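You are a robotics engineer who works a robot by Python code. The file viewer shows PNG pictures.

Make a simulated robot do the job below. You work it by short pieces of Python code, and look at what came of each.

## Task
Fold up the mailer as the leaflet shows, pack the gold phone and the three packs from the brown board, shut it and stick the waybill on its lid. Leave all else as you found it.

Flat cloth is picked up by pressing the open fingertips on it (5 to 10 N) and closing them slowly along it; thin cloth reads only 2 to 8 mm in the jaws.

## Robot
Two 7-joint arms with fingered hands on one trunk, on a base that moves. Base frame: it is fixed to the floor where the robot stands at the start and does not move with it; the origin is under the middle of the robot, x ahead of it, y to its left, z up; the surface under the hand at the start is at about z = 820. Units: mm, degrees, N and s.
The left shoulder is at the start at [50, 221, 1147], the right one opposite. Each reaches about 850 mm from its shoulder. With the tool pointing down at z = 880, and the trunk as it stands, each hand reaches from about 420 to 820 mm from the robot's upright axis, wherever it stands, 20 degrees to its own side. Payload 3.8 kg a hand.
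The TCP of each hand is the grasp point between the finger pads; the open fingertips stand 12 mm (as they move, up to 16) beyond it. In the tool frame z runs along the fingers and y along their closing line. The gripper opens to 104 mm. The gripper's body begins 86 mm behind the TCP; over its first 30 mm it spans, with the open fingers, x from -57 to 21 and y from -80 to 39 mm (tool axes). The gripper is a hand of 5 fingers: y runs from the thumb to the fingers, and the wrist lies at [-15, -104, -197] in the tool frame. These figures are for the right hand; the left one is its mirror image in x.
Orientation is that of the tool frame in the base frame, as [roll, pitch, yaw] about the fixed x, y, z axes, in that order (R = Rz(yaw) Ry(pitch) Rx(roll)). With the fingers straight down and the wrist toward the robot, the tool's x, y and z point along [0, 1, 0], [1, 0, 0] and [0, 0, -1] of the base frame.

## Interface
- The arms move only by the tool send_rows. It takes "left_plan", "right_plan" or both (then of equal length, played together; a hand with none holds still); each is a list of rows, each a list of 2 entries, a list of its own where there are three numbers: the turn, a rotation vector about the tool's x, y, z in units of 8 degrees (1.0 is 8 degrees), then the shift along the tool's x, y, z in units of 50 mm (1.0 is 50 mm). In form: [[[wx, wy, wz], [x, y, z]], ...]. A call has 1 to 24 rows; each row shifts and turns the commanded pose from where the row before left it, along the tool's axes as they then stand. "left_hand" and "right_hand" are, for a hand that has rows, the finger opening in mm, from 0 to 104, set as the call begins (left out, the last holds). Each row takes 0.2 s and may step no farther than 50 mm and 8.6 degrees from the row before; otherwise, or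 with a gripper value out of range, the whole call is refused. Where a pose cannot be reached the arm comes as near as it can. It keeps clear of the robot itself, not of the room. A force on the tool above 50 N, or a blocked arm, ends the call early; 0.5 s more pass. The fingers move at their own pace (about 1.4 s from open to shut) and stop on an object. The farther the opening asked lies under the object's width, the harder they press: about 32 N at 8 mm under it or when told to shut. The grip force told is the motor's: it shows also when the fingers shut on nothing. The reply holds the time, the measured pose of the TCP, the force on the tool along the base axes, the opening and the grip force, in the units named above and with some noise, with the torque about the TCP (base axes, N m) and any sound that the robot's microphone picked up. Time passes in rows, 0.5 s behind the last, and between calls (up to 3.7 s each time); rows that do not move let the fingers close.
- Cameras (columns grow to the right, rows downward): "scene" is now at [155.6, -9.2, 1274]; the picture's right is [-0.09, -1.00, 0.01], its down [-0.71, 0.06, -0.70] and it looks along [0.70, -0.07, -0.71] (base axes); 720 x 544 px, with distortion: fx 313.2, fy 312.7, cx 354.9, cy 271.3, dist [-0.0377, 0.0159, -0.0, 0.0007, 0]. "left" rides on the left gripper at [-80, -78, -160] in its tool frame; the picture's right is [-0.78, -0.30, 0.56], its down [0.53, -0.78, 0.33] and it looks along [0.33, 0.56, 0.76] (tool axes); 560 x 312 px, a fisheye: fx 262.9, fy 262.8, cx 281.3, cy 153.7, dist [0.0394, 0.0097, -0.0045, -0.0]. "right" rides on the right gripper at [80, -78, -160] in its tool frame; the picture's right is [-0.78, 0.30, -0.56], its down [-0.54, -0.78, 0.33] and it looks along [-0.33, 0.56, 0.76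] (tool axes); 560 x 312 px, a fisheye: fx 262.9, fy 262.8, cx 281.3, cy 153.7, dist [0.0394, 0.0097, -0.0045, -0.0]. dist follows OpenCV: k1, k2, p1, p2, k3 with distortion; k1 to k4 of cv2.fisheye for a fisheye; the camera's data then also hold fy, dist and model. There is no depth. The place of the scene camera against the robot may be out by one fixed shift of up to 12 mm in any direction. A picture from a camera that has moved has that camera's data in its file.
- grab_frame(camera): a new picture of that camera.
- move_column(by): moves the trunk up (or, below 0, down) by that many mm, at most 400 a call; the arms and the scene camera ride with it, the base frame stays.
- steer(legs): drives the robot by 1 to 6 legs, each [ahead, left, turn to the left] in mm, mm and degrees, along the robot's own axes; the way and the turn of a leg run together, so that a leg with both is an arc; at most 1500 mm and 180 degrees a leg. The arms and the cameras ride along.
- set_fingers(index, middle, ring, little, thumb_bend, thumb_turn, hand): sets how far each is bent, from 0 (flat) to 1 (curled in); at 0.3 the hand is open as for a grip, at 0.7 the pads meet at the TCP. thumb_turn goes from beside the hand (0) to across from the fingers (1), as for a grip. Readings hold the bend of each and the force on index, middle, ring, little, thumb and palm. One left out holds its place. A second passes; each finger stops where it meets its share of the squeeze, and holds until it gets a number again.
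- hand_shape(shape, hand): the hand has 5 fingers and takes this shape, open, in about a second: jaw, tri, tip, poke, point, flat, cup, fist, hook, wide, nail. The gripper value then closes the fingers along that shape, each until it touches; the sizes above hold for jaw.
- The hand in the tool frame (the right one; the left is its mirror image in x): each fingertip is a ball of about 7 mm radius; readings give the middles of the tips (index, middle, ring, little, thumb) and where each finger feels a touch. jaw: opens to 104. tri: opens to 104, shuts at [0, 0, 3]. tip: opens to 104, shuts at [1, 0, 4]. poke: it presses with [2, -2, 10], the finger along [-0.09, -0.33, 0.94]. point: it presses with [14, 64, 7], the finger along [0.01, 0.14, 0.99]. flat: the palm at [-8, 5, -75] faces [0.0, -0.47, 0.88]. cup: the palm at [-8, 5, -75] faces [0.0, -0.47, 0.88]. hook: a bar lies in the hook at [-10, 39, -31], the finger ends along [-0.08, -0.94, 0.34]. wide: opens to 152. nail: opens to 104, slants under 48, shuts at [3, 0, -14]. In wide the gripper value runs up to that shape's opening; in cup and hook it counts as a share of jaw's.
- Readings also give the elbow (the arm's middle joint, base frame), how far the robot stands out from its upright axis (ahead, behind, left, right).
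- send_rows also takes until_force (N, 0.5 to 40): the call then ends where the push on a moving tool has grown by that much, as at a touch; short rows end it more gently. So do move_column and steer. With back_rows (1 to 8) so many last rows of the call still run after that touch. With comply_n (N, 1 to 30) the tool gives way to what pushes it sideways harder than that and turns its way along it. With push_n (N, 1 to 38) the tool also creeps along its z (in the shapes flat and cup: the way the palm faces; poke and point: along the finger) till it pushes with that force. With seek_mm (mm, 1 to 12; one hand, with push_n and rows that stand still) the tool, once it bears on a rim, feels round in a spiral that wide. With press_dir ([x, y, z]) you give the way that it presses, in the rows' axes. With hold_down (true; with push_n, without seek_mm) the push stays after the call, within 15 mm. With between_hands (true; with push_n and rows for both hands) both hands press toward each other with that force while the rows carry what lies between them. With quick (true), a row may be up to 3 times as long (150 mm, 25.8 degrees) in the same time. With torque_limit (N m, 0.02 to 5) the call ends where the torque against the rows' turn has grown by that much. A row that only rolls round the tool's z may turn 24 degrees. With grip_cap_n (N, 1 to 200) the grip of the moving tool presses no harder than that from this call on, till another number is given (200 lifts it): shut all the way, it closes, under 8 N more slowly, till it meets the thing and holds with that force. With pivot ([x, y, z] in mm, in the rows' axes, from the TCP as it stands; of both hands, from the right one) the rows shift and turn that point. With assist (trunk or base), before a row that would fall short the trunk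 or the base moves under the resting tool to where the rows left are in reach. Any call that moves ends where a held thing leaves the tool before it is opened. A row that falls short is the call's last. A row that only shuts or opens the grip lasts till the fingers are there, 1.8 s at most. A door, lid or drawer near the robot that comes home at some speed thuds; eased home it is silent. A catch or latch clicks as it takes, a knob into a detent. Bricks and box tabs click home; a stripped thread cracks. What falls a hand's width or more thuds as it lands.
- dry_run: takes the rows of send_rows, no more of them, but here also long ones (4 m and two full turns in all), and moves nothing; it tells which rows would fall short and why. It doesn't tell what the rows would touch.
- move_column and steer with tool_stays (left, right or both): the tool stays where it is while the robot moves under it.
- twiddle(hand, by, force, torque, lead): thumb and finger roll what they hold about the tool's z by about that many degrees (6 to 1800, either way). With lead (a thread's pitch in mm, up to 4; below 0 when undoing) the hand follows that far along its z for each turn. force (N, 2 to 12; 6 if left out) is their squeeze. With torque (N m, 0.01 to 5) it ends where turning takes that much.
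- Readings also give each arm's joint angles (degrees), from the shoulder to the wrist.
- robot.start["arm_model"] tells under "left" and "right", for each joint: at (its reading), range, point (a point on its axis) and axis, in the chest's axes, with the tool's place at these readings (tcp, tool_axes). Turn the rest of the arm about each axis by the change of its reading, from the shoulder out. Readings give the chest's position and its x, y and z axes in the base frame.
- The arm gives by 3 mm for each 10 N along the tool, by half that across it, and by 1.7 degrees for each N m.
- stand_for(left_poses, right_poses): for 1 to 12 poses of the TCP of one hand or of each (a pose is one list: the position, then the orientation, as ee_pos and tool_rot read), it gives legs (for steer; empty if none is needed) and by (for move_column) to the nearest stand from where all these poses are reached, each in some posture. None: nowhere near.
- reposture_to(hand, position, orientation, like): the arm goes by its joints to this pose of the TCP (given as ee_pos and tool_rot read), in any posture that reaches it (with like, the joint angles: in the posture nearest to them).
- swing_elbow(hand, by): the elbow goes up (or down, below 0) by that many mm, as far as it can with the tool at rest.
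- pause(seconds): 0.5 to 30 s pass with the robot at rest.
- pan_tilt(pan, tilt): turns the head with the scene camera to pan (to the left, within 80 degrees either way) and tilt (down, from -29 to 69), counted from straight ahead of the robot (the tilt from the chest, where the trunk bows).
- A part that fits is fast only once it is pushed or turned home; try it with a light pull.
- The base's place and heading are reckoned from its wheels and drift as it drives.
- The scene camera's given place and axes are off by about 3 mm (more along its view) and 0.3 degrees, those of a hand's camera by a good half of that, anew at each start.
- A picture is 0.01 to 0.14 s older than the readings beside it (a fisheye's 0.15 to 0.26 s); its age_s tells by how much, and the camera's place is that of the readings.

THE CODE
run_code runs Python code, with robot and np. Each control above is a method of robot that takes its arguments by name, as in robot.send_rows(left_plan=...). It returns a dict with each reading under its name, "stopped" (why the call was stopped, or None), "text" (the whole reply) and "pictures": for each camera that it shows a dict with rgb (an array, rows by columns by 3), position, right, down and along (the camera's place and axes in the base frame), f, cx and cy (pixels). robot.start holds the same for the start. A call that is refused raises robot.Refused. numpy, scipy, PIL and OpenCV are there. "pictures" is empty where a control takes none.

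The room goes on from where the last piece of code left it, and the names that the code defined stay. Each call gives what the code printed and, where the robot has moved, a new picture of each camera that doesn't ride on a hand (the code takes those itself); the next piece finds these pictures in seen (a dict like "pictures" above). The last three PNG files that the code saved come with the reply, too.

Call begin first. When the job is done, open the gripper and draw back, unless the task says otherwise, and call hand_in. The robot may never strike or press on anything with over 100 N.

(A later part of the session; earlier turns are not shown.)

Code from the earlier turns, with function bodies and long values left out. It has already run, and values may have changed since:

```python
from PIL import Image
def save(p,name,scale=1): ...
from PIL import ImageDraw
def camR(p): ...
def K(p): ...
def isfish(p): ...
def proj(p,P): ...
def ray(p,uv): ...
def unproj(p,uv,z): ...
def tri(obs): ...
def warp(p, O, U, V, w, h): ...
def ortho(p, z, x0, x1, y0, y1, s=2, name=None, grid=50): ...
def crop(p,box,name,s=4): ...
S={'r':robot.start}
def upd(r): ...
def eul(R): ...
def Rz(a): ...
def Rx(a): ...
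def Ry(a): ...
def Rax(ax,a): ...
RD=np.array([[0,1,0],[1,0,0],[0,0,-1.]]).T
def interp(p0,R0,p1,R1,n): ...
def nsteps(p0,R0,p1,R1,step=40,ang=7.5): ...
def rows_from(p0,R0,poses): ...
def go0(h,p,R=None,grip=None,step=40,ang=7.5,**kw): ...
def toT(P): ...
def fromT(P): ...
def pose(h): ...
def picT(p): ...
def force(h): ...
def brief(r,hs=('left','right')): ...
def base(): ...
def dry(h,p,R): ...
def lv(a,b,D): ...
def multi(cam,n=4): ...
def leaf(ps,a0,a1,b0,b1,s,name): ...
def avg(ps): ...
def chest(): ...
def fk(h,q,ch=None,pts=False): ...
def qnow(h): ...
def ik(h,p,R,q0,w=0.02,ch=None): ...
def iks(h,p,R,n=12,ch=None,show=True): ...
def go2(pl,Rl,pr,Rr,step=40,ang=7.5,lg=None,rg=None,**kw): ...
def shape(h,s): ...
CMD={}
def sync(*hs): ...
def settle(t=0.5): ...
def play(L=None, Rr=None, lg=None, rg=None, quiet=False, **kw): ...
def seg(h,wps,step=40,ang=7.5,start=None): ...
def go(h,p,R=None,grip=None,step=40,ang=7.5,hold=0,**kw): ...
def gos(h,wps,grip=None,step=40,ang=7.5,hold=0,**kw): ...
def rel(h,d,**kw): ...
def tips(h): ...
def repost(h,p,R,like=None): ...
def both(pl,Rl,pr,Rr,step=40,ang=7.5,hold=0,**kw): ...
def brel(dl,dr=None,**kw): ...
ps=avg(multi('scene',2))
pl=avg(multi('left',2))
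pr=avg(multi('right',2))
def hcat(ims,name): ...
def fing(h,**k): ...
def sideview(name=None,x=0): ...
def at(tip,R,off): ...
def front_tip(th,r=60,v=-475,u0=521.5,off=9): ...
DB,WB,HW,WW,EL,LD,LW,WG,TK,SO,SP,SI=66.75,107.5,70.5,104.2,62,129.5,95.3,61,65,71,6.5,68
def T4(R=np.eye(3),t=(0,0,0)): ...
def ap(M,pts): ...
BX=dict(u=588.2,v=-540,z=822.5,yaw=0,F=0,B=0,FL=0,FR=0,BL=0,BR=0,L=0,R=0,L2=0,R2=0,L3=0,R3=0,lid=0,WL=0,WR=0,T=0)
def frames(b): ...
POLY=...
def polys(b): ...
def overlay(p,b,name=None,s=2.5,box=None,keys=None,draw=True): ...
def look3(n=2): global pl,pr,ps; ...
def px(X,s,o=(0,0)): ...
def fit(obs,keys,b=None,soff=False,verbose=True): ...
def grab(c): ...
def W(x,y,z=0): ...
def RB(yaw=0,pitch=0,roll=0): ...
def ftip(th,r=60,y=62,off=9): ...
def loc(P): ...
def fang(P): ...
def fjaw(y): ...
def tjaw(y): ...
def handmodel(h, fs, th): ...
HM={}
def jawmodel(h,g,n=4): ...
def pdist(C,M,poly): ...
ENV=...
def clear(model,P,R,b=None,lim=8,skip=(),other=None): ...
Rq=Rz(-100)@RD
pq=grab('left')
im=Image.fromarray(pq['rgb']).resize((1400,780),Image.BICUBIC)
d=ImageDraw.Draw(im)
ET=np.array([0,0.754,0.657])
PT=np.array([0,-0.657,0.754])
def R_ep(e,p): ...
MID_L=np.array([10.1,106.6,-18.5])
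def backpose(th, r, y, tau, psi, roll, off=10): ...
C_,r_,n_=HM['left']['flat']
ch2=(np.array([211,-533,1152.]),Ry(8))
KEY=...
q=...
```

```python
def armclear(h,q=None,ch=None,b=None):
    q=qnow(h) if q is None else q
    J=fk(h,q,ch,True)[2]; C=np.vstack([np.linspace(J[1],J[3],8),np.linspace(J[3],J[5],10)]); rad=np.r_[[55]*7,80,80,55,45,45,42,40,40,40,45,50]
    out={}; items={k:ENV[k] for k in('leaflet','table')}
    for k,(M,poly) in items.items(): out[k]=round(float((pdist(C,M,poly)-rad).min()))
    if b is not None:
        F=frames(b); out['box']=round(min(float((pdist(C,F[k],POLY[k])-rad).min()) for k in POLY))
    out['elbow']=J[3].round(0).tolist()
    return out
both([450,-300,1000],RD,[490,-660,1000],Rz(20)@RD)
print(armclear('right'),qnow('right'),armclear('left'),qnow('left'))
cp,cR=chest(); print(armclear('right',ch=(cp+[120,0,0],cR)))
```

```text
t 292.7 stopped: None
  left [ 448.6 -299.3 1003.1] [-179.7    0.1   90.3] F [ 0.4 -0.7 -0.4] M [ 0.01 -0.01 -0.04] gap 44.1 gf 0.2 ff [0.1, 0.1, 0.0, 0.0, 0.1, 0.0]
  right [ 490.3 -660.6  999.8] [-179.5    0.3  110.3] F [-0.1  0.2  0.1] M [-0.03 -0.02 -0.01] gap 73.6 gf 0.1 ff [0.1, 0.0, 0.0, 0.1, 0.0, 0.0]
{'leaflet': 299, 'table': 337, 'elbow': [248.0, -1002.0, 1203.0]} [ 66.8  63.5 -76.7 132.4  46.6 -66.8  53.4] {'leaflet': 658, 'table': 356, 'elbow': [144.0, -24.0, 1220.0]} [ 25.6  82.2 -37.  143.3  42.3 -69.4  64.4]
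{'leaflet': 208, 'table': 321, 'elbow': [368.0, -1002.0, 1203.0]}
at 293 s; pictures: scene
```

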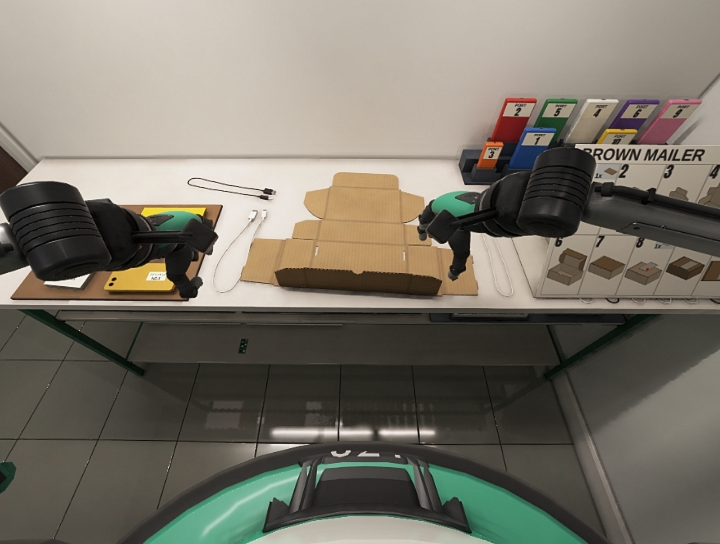

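```python
r=upd(robot.steer(legs=[[120,0,0]])); brief(r); print(base())
r=upd(robot.move_column(by=-70,tool_stays='both')); brief(r); print(chest())
settle(); sync()
both([620,-320,960],RD,[620,-740,960],RD,hold=2)
upd(robot.pan_tilt(pan=0,tilt=55))
print(armclear('right'))
look3(); overlay(pl,BX,'l.png'); overlay(pr,BX,'r.png'); overlay(ps,BX,'s.png',box='auto')
```

```text
t 294.4 stopped: None
  left [ 564.5 -298.  1003.7] [-179.8    0.1   90.3] F [-0.3  0.3  1.1] M [ 0.01 -0.04 -0.01] gap 44.1 gf 0.0 ff [0.0, 0.0, 0.1, 0.0, 0.0, 0.0]
  right [ 606.  -659.2  999.7] [-179.7    0.2  110.3] F [-0.1 -0.7  0.3] M [-0.03 -0.02  0.01] gap 73.6 gf 0.1 ff [0.0, 0.0, 0.1, 0.1, 0.1, 0.1]
(array([ 197. , -533.8]), 0.4)
t 295.2 stopped: None
  left [ 568.2 -299.2 1002.9] [-179.7    0.1   90.3] F [1.  0.2 0.4] M [0.03 0.   0.01] gap 44.1 gf 0.1 ff [0.0, 0.0, 0.0, 0.1, 0.1, 0.0]
  right [ 607.1 -658.3 1000.6] [-179.5    0.1  110.2] F [ 0.1 -0.4 -0.6] M [-0.03  0.01  0.02] gap 73.6 gf 0.2 ff [0.1, 0.0, 0.0, 0.0, 0.1, 0.0]
  > left hand out of reach, approached as far as the arm can: row 1
(array([ 182.23, -533.22, 1258.1 ]), array([[ 1.  , -0.  ,  0.05],
       [ 0.  ,  1.  ,  0.  ],
       [-0.05,  0.  ,  1.  ]]))
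t 297.0 stopped: None
  left [ 617.7 -320.4  958.8] [-179.9    0.1   89.7] F [-0.1 -1.  -0.1] M [-0.    0.03 -0.03] gap 44.1 gf 0.1 ff [0.1, 0.0, 0.0, 0.0, 0.0, 0.0]
  right [ 621.  -741.6  958.4] [-179.9    0.    90.2] F [0.2 0.6 0.1] M [-0.02  0.   -0.02] gap 73.6 gf 0.0 ff [0.0, 0.1, 0.1, 0.1, 0.0, 0.0]
{'leaflet': 174, 'table': 285, 'elbow': [326.0, -1023.0, 1201.0]}
l.png box (0, 0, 560, 312) s 2.5
r.png box (0, 0, 560, 312) s 2.5
s.png box (201, 151, 517, 352) s 4.114
at 298 s; pictures: scene, l.png, r.png, s.png
```

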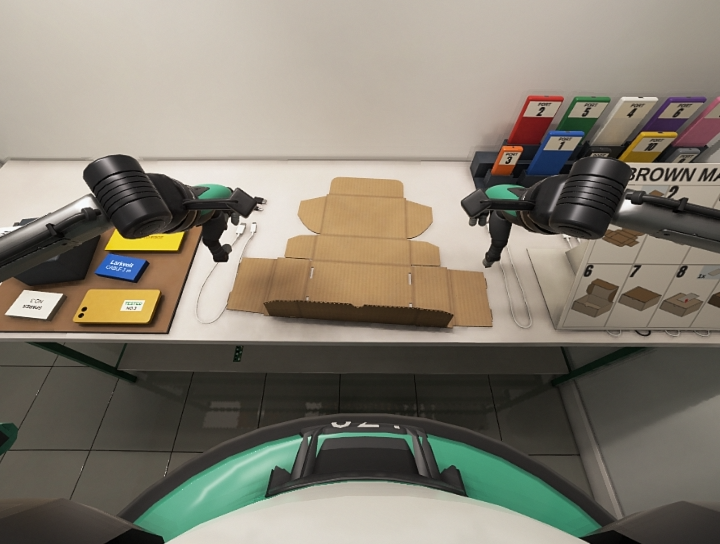

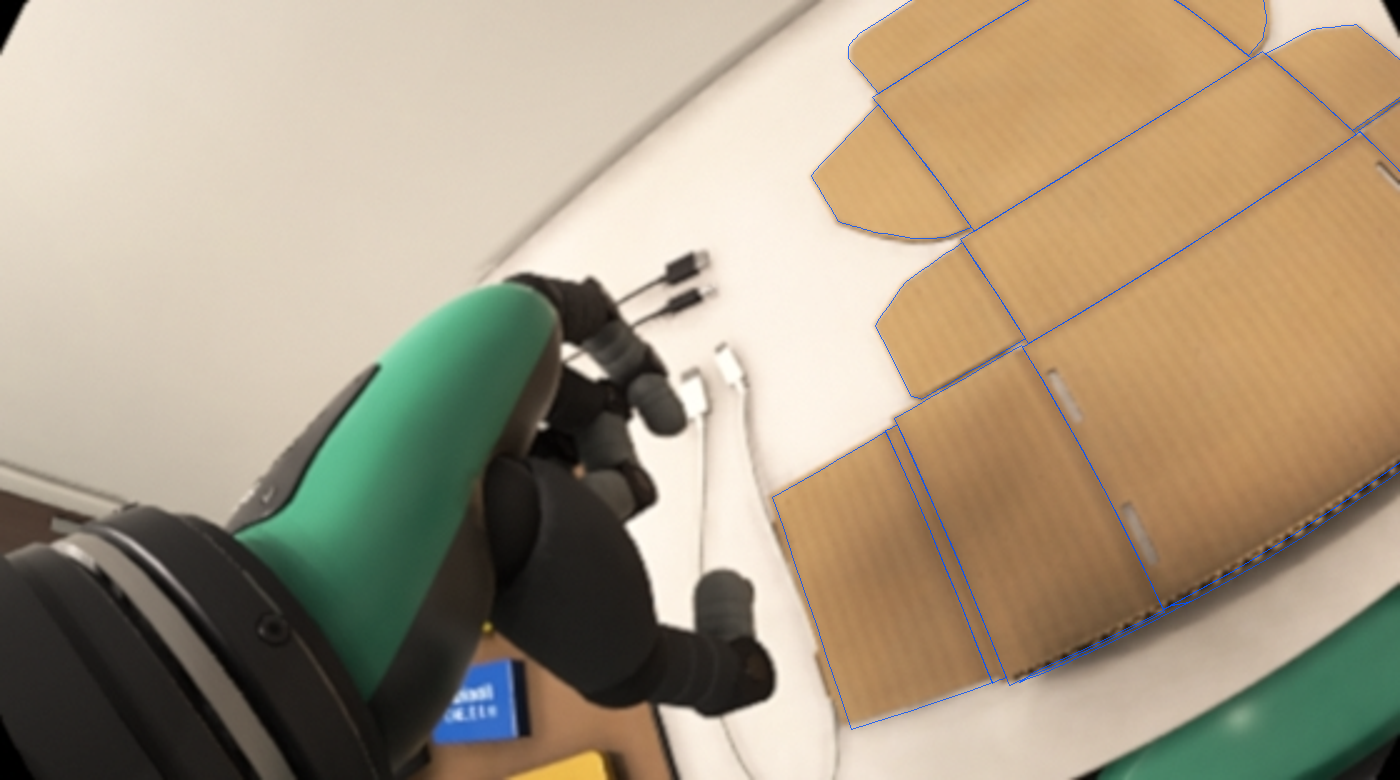

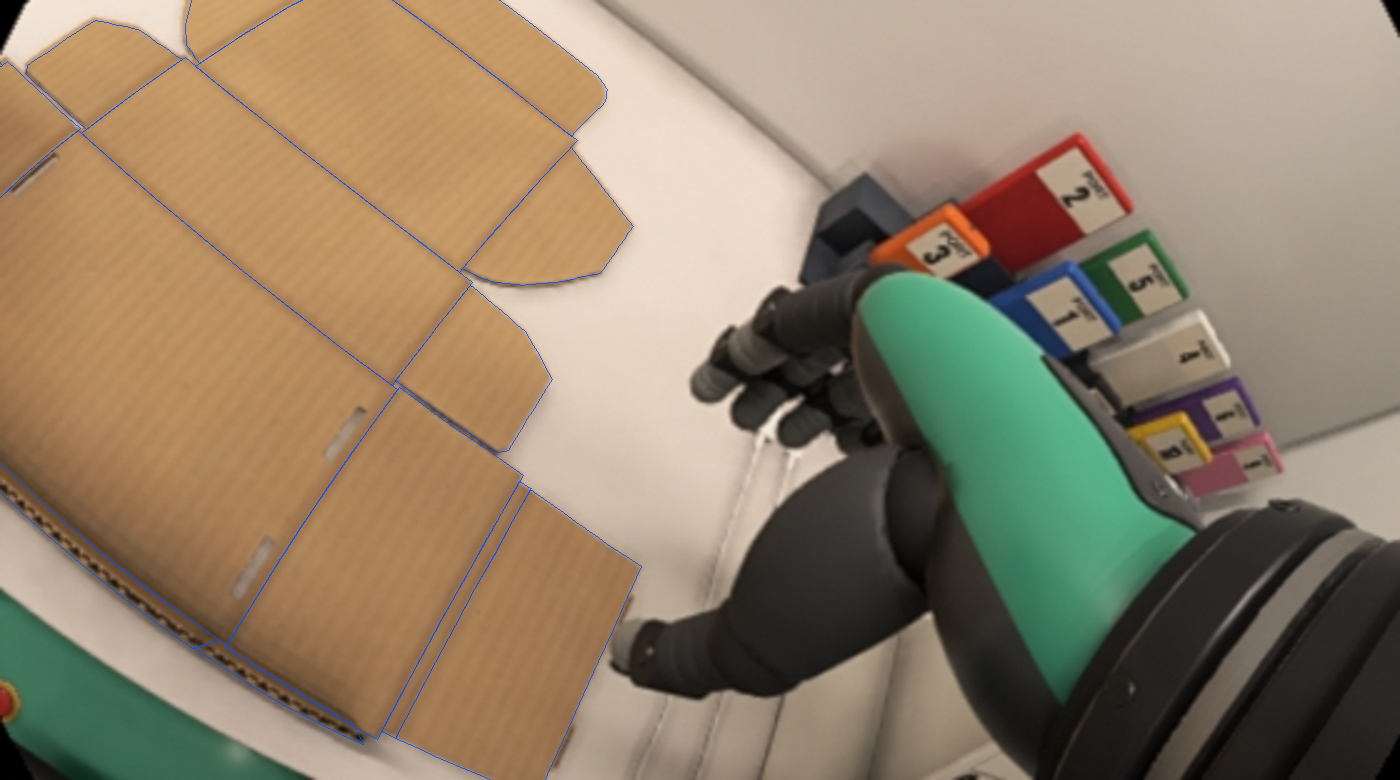

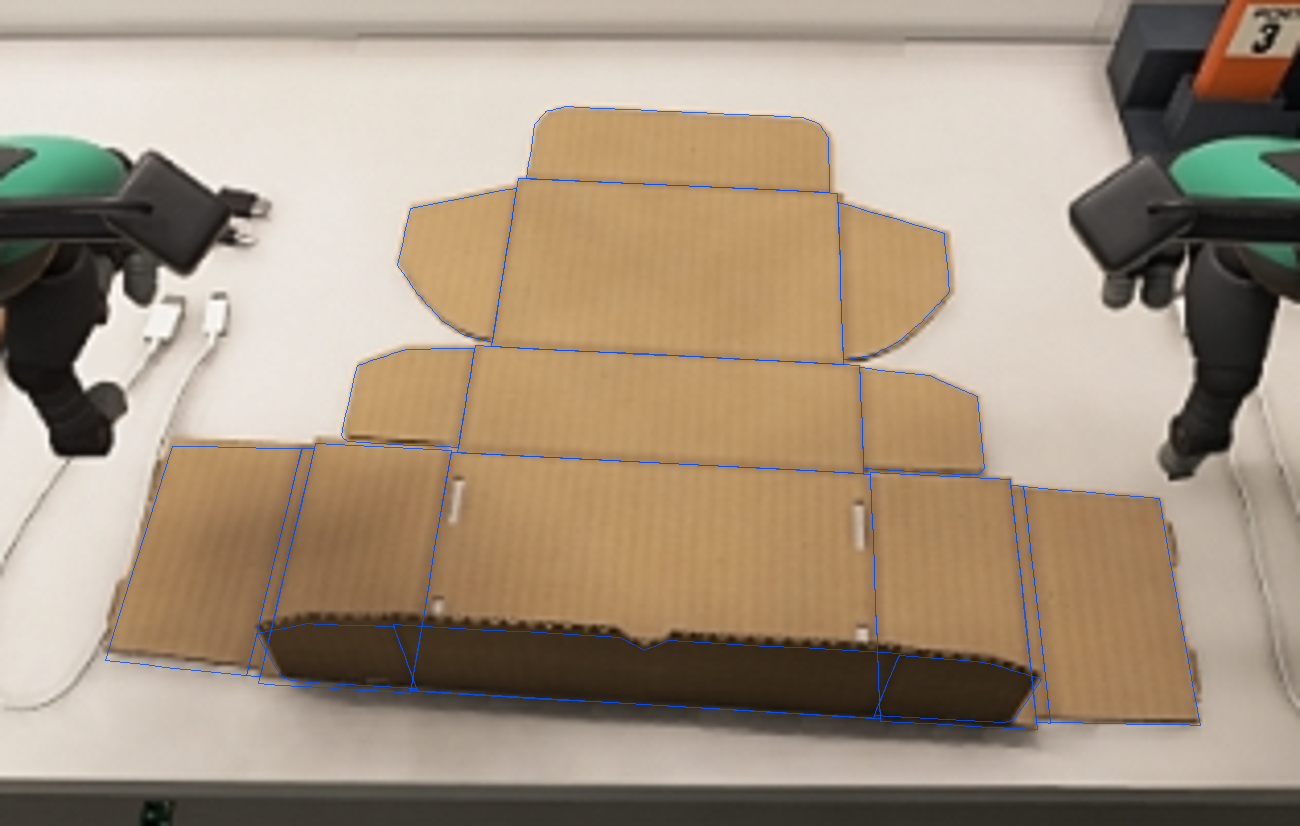

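```python
print(clear(jawmodel('right',72),W(-8,-30,10),RB(90),dict(BX,B=90),lim=25))
gos('right',[(W(-8,-30,110),RB(90)),(W(-8,-30,30),RB(90))],step=30,hold=1)
shape('left','flat')
go('left',[720,-330,960],RD)
r=upd(robot.move_column(by=-70,tool_stays='both')); brief(r); print(chest())
settle(); sync()
P0,R0=backpose(0,150,175,28,15,0,off=-70)
print(dry('left',P0,R0)); print(qnow('left'),S['r']['left_fingertips'])
iks('left',P0,R0,n=6)
```

```text
{'table': ('itip', 2), 'base': ('itip', 0), 'B': ('l0', 21), 'lid': ('palm0', 20), 'WR': ('wrist0', 17)}
t 302.1 stopped: None
  right [ 587.5 -568.3  854.1] [-179.9    0.   176.6] F [ 0.6 -0.1 -0.1] M [-0.01 -0.    0.02] gap 73.6 gf 0.0 ff [0.0, 0.1, 0.0, 0.0, 0.1, 0.1]
left flat [0.03, 0.05, 0.08, 0.16, 0.34, 0.19] [[-10.9, 93.2, -21.7], [11.0, 100.0, -13.3], [32.1, 89.3, -14.9], [56.5, 65.8, -27.5], [-48.1, 52.0, -45.7]] None
t 304.1 stopped: None
  left [ 717.3 -331.   959.9] [-179.7    0.2   89.7] F [ 0.1  0.3 -0.3] M [-0.02  0.    0.01] gap 96.0 gf 0.1 ff [0.0, 0.0, 0.0, 0.1, 0.1, 0.0]
t 305.9 stopped: None
  left [ 717.2 -330.5  960.7] [-180.     0.2   89.8] F [ 0.  -0.4  0.3] M [0.   0.   0.01] gap 96.0 gf 0.0 ff [0.0, 0.0, 0.1, 0.1, 0.1, 0.0]
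  right [ 587.5 -567.4  854.3] [-179.9    0.1  176.6] F [-0.7 -0.5 -0.4] M [ 0.02 -0.   -0.01] gap 73.6 gf 0.1 ff [0.0, 0.1, 0.0, 0.0, 0.0, 0.0]
(array([ 197.94, -533.1 , 1187.3 ]), array([[ 0.99, -0.  ,  0.1 ],
       [ 0.  ,  1.  ,  0.  ],
       [-0.1 ,  0.  ,  0.99]]))
every row is in reach
left fingertips at the last pose, as now bent (base frame): [[679.0, -613.0, 901.0], [656.0, -618.0, 893.0], [636.0, -608.0, 899.0], [615.0, -586.0, 916.0], [712.0, -581.0, 930.0]]
[ 49.   50.6 -40.1 116.6  41.5 -84.7  45.2] [[-12.2, 95.9, -24.1], [11.3, 105.7, -19.2], [31.9, 98.5, -24.7], [55.8, 74.7, -36.2], [-40.3, 56.0, -47.3]]
left [ 51.  26. -13.  53. 101. -87.  98.] margin 28 elbow [ 443. -187. 1016.]
left [ 71.  45. -73.  53. -26.  69. -96.] margin 46 elbow [ 447. -126. 1096.]
left [  99.   -3.  134.   53.  118.  104. -129.] margin 11 elbow [ 530. -303. 1180.]
left [  97.   -5.  127.   53.  -55. -107.   53.] margin 8 elbow [ 530. -312. 1170.]
left [ 54.  33. -28.  53. -64.  81. -85.] margin 34 elbow [ 440. -163. 1033.]
at 306 s; pictures: scene
```

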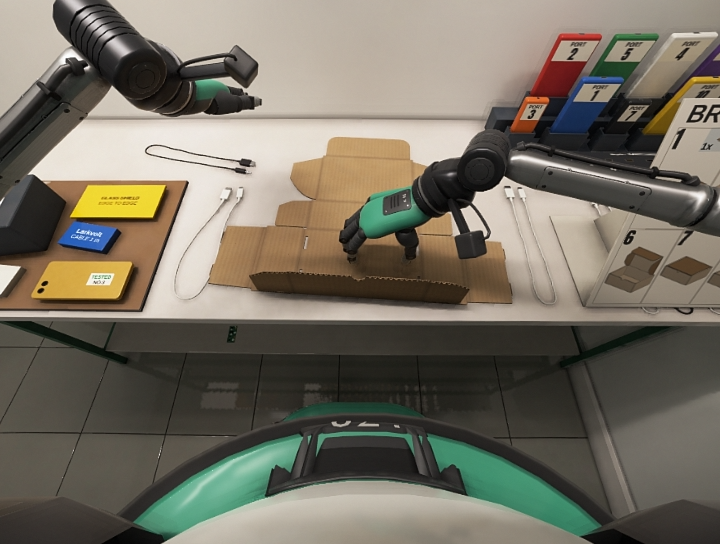

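```python
def pathclear(model,path,b=None,other=None,lim=10,skip=()):
    worst={}
    for i,(P,R) in enumerate(path):
        for k,v in clear(model,P,R,b,lim,skip,other).items():
            if k not in worst or v[-1]<worst[k][-1]: worst[k]=(i,)+v
    return worst
def dryp(h,path):
    t=robot.dry_run(**{h+'_plan':rows_from(*CMD[h],path[:24])})['text']; return t.split('\n')[0]
go('right',W(-8,-30,16),RB(90),step=10)
r=rel('right',[0,0,0],push_n=25,hold=8,hold_down=True)
OR=(jawmodel('right',72),*pose('right'))
path=seg('left',[(P0,R0)],ang=8); print(len(path),pathclear(HM['left']['flat'],path,BX,OR,lim=40))
```

```text
t 307.2 stopped: None
  right [ 585.2 -565.9  838.3] [-179.9    0.1  177. ] F [-0.8 -0.2  0.1] M [0.02 0.02 0.  ] gap 73.6 gf 0.1 ff [0.0, 0.1, 0.0, 0.0, 0.0, 0.0]
t 309.2 stopped: None
  right [ 586.6 -563.   832.7] [179.6   0.4 177.1] F [-1.9 -1.9 25.7] M [-0.12 -0.01  0.06] gap 73.6 gf 0.0 ff [0.5, 12.8, 0.0, 0.0, 12.6, 0.1]
18 {}
at 309 s; pictures: scene
```

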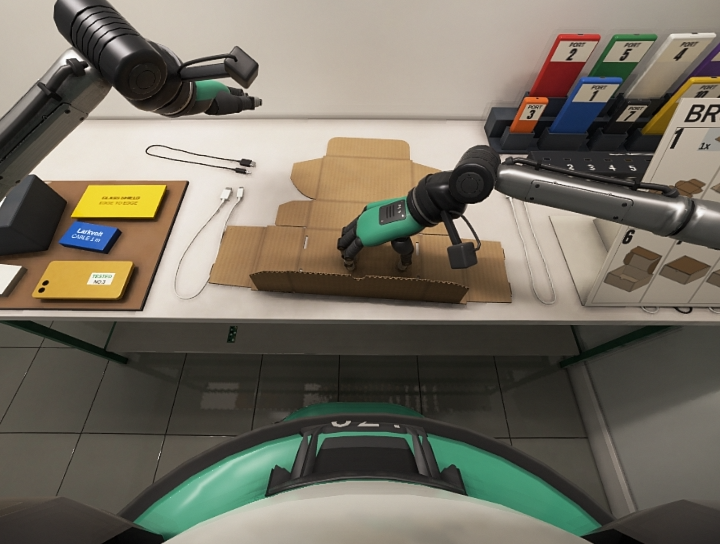

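```python
play(L=path); print(qnow('left'),armclear('left'))
P1,R1=backpose(0,149,174,30,12,0,off=-16)
go('left',P1,R1,step=12,hold=2); print(tips('left'))
rel('left',[0,0,-16],step=1.5,until_force=1.5); print(tips('left'), S['r']['left_fingertips'])
p=grab('left'); save(p,'l.png',2.5)
```

```text
t 314.0 stopped: None
  left [ 828.7 -350.1  997.6] [ -69.2   -0.1 -168.3] F [ 0.  -0.6 -0.7] M [0.03 0.03 0.04] gap 96.0 gf 0.0 ff [0.0, 0.0, 0.0, 0.0, 0.0, 0.0]
[ 50.3  22.3  -5.2  52.4  93.4 -90.3  97.8] {'leaflet': 643, 'table': 115, 'elbow': [445.0, -201.0, 1011.0]}
t 315.9 stopped: None
  left [ 827. -354.  946.] [ -71.2    0.3 -171.1] F [ 0.4 -0.7  0. ] M [ 0.   -0.01  0.04] gap 96.0 gf 0.1 ff [0.0, 0.1, 0.0, 0.0, 0.0, 0.0]
[[ 840.83 -360.06  847.51]
 [ 818.86 -371.4   839.69]
 [ 797.32 -367.15  844.63]
 [ 770.74 -352.53  863.33]
 [ 863.05 -321.34  877.96]]
t 318.7 stopped: stopped in row 11 (left hand): the force on the tool changed by as much as was asked; the commanded pose now lies on the row's line, as far along as the tool got
  left [ 830.3 -354.5  933. ] [ -71.1    0.3 -171.2] F [ 1.6 -0.6  1.5] M [-0.13 -0.02  0.01] gap 96.0 gf 0.1 ff [0.1, 1.8, 0.1, 0.1, 0.0, 0.0]
  > stopped in row 11 (left hand): the force on the tool changed by as much as was asked; the commanded pose now lies on the row's line, as far along as the tool got
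[[ 844.18 -360.7   834.53]
 [ 821.64 -373.05  827.36]
 [ 800.65 -367.71  831.64]
 [ 774.09 -353.02  850.31]
 [ 866.45 -321.96  864.91]] [[-12.2, 95.9, -24.1], [12.0, 105.4, -18.1], [31.9, 98.5, -24.7], [55.8, 74.7, -36.2], [-40.3, 56.0, -47.3]]
at 319 s; pictures: scene, l.png
```

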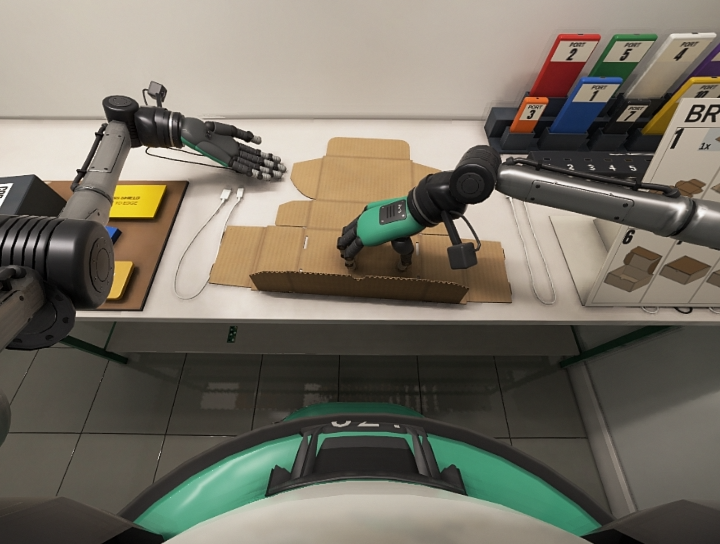

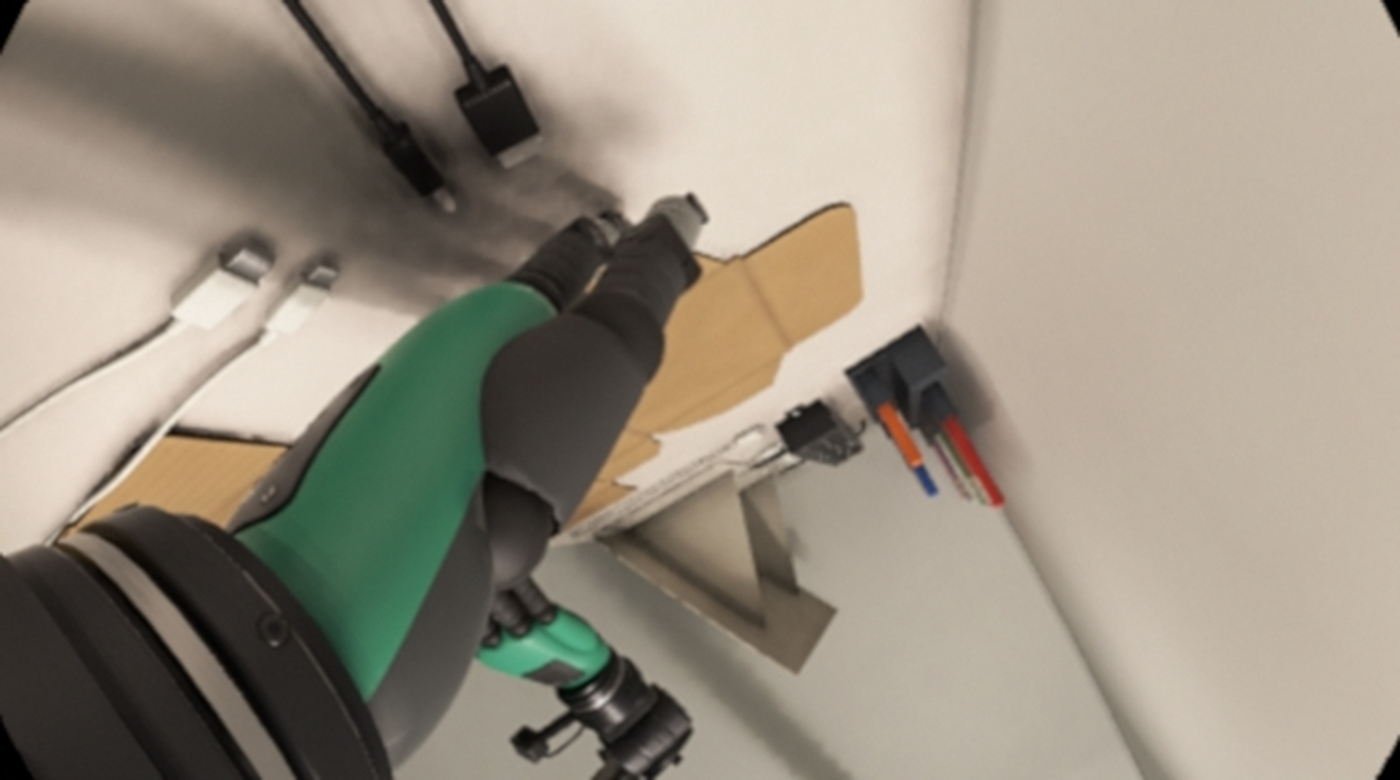

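```python
rel('left',[0,0,-1.5],hold=1)
d=Rz(BX['yaw'])@np.array([0,-1,0.])
for k in range(3):
    r=rel('left',d*10,step=2.5,until_force=5); print(tips('left')[1])
    if r['stopped']: break
p=grab('left'); save(p,'l.png',2.5); crop(grab('scene'),(190,110,420,260),'s.png',5)
```

```text
t 319.6 stopped: None
  left [ 829.2 -354.6  931.9] [ -71.2    0.3 -171. ] F [-0.2  1.1  5.1] M [ 0.07  0.01 -0.02] gap 96.0 gf 0.0 ff [0.1, 4.2, 0.0, 0.0, 0.0, 0.0]
t 320.7 stopped: stopped in row 3 (left hand): the force on the tool changed by as much as was asked; the commanded pose now lies on the row's line, as far along as the tool got
  left [ 829.5 -358.2  933.6] [ -71.3    0.2 -171. ] F [ 0.7 -0.4  3.1] M [-0.11  0.01  0.01] gap 96.0 gf 0.0 ff [0.1, 3.7, 0.0, 0.1, 0.1, 0.1]
  > stopped in row 3 (left hand): the force on the tool changed by as much as was asked; the commanded pose now lies on the row's line, as far along as the tool got
[ 821.48 -374.84  826.81]
at 321 s; pictures: scene, l.png, s.png
```

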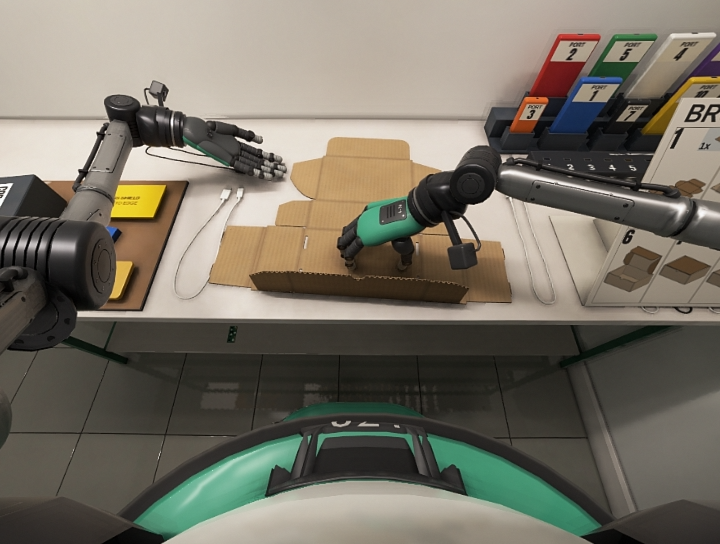

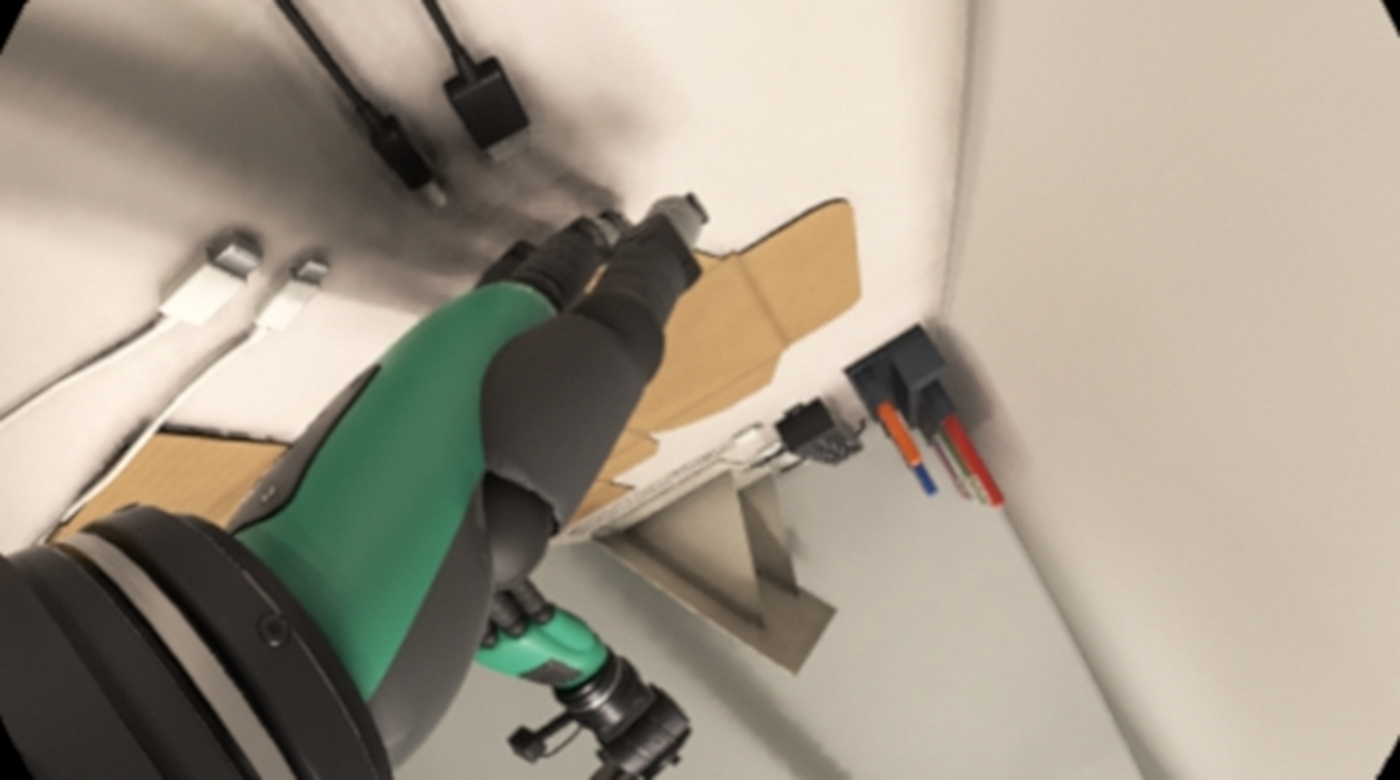

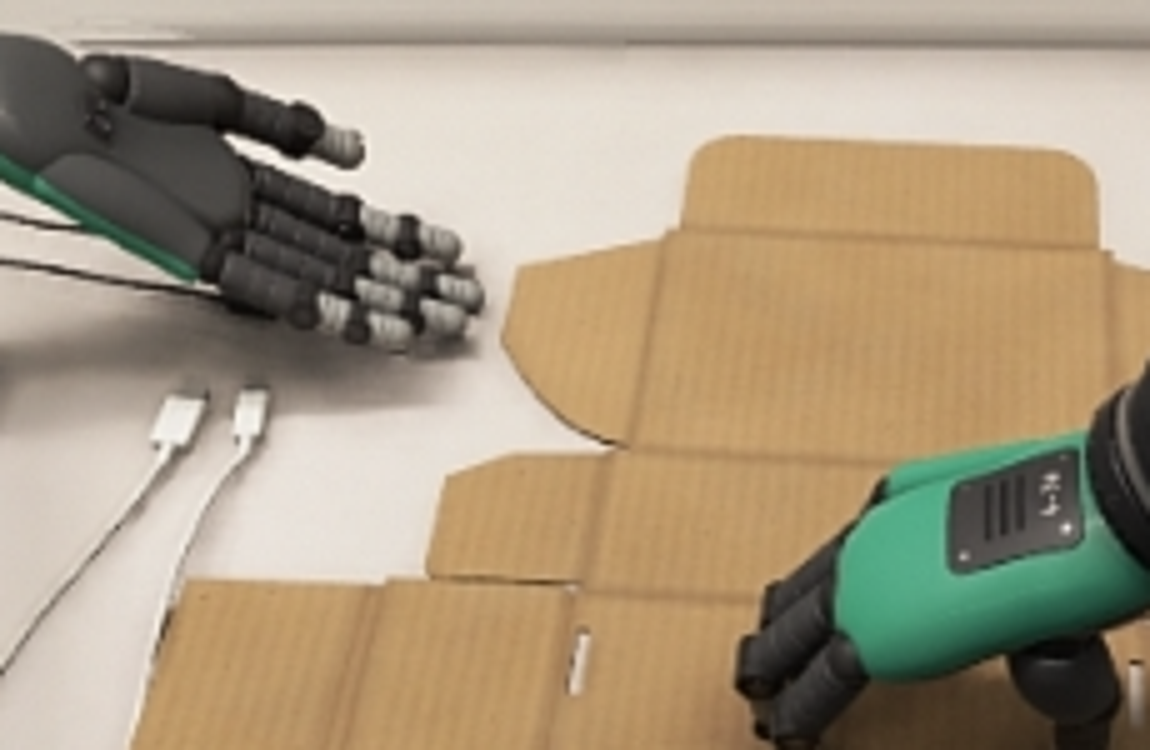

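```python
rel('left',[0,0,0.3])
for k in range(4):
    r=rel('left',d*6,step=3,quiet=True); print(tips('left')[1],force('left'),r['left_finger forces'],r['left_fingertips'][1])
    if r['stopped'] or abs(force('left')[1])>6: break
p=grab('left'); save(p,'l.png',2.5); crop(grab('scene'),(190,110,420,260),'s.png',5)
```

```text
t 321.6 stopped: None
  left [ 828.3 -356.8  933.3] [ -71.1    0.2 -171.3] F [-0.4  2.2  4.7] M [ 0.11  0.08 -0.04] gap 96.0 gf 0.0 ff [0.0, 4.4, 0.0, 0.1, 0.1, 0.0]
[ 821.29 -378.39  827.77] [-0.53  2.78  5.3 ] [0.0, 5.4, 0.0, 0.0, 0.0, 0.0] [9.3, 105.5, -19.2]
[ 820.77 -384.27  826.17] [-0.43  1.55  6.2 ] [0.0, 6.2, 0.0, 0.0, 0.0, 0.0] [11.1, 105.8, -20.4]
[ 820.77 -387.07  826.95] [-0.4   5.78  8.2 ] [0.1, 11.0, 0.1, 0.1, 0.0, 0.1] [10.0, 107.2, -20.5]
[ 822.11 -389.38  828.14] [-0.22  9.55  9.7 ] [0.0, 14.7, 0.0, 0.0, 0.1, 0.0] [9.1, 106.6, -20.0]
at 325 s; pictures: scene, l.png, s.png
```

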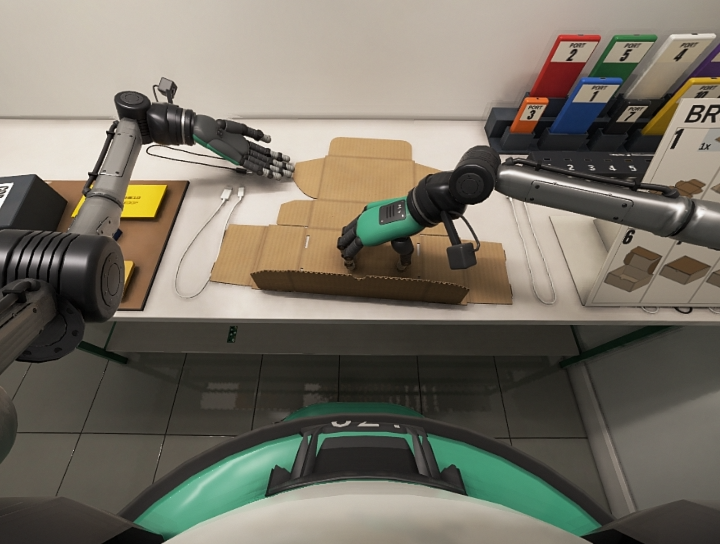

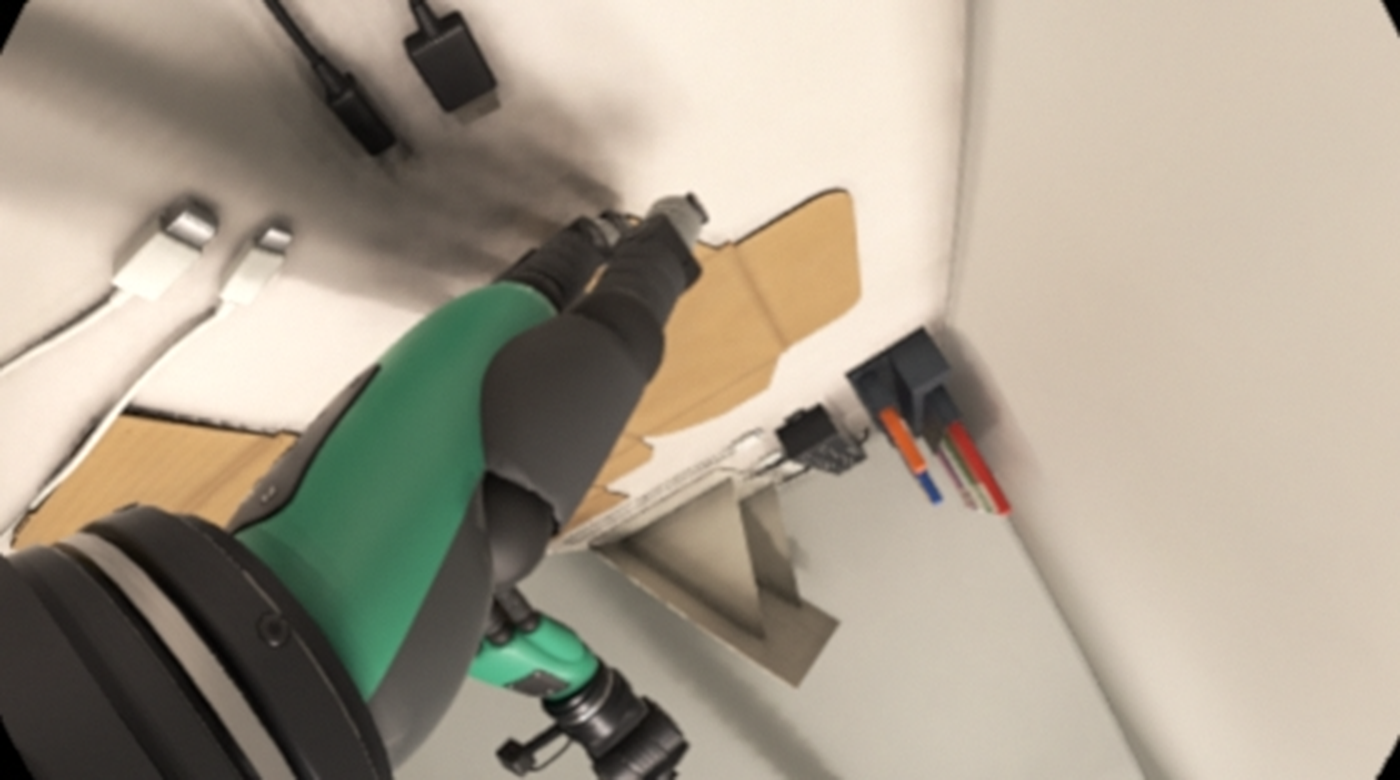

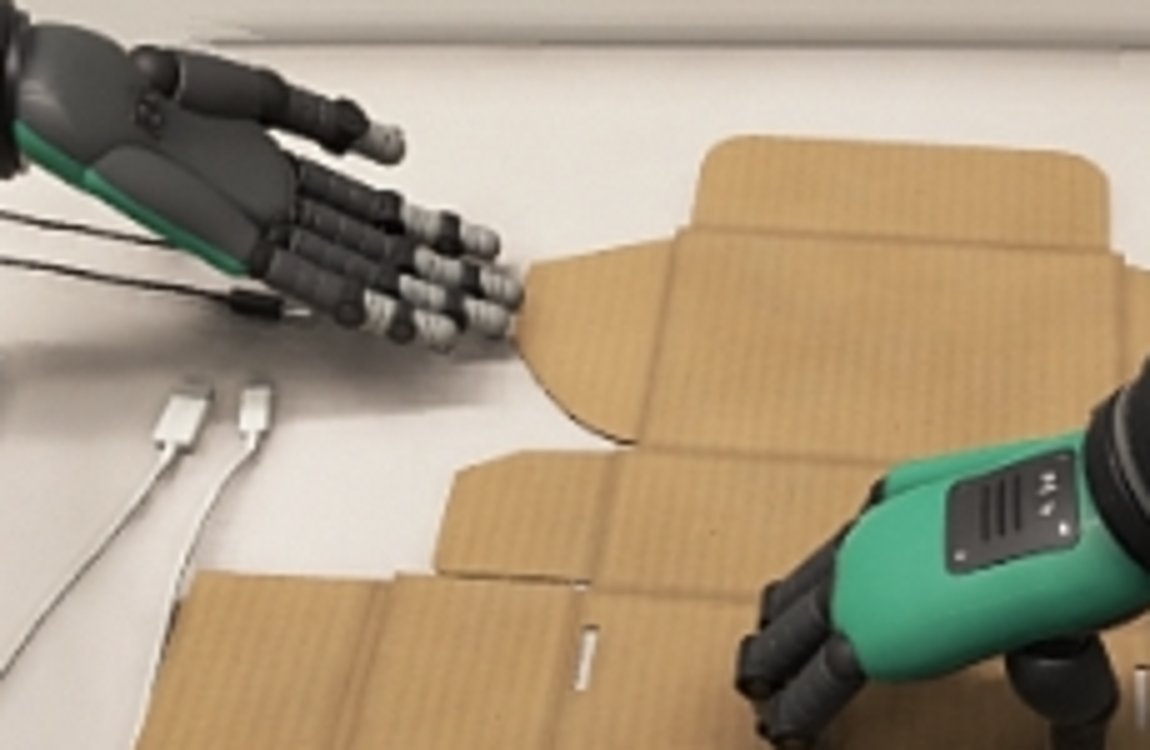

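```python
for k in range(4):
    r=rel('left',np.array([0,0,3.])+d*0.5,step=2,quiet=True); print(tips('left')[1],force('left'),r['left_finger forces'],r['left_fingertips'][1])
p=grab('left'); save(p,'l.png',2.5); crop(grab('scene'),(190,110,420,260),'s.png',5)
```

```text
[ 822.73 -390.45  826.74] [1.76 7.16 5.6 ] [0.0, 11.5, 0.0, 0.0, 0.0, 0.0] [10.1, 107.9, -21.1]
[ 821.09 -390.38  829.34] [1.99 6.82 1.  ] [0.1, 7.9, 0.0, 0.0, 0.0, 0.0] [10.6, 105.4, -19.9]
[ 819.77 -388.11  828.19] [2.65 4.3  1.3 ] [0.0, 4.6, 0.0, 0.1, 0.1, 0.0] [11.3, 108.9, -26.0]
[ 819.75 -390.4   829.63] [ 2.33  7.04 -0.5 ] [0.0, 6.6, 0.1, 0.1, 0.1, 0.0] [10.4, 110.4, -24.1]
at 329 s; pictures: scene, l.png, s.png
```

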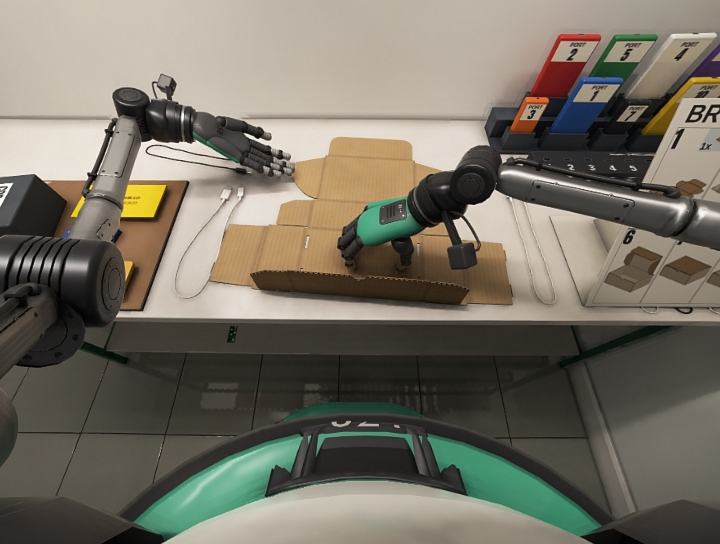

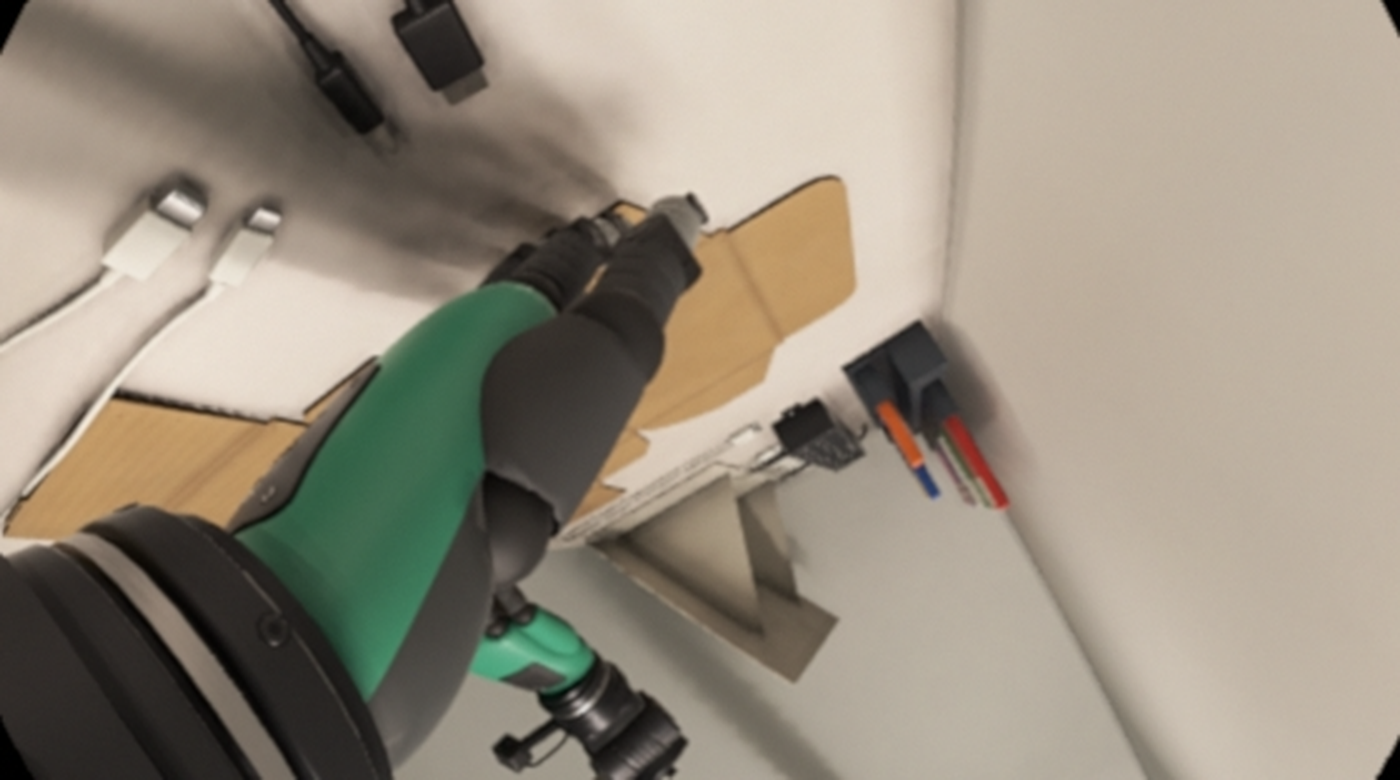

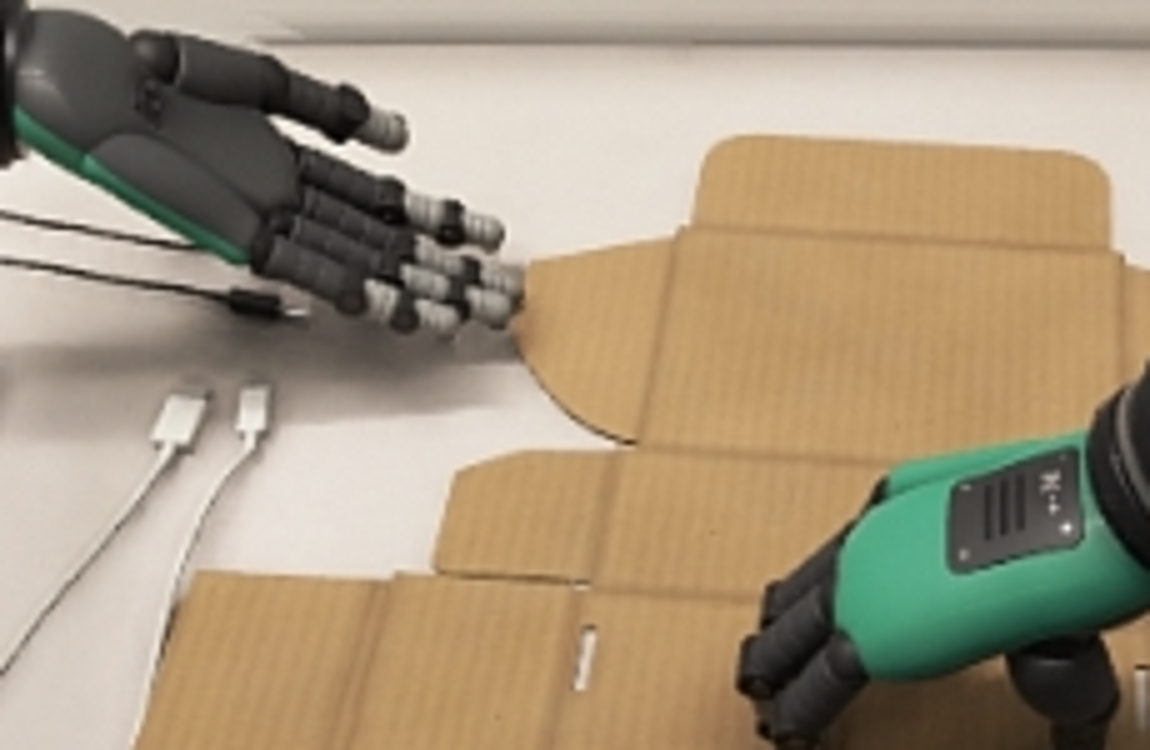

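```python
for k in range(4):
    r=rel('left',np.array([0,0,4.])+d*0.7,step=2,quiet=True); print(tips('left')[1],force('left'),r['left_finger forces'],r['left_fingertips'][1])
p=grab('left'); save(p,'l.png',2.5); crop(grab('scene'),(190,110,420,260),'s.png',5)
```

```text
[ 822.05 -393.62  840.8 ] [1.95 7.55 0.8 ] [0.0, 7.3, 0.0, 0.0, 0.0, 0.0] [10.2, 104.3, -18.1]
[ 821.19 -393.65  844.87] [ 1.86  6.88 -0.4 ] [0.0, 6.7, 0.1, 0.0, 0.0, 0.0] [10.6, 104.7, -20.0]
[ 822.38 -396.29  844.89] [2.54 5.84 0.6 ] [0.0, 6.0, 0.0, 0.1, 0.0, 0.0] [10.6, 107.0, -18.7]
[ 822.04 -397.01  848.62] [1.59 5.2  0.2 ] [0.0, 5.7, 0.0, 0.1, 0.0, 0.1] [10.6, 107.0, -18.7]
at 333 s; pictures: scene, l.png, s.png
```

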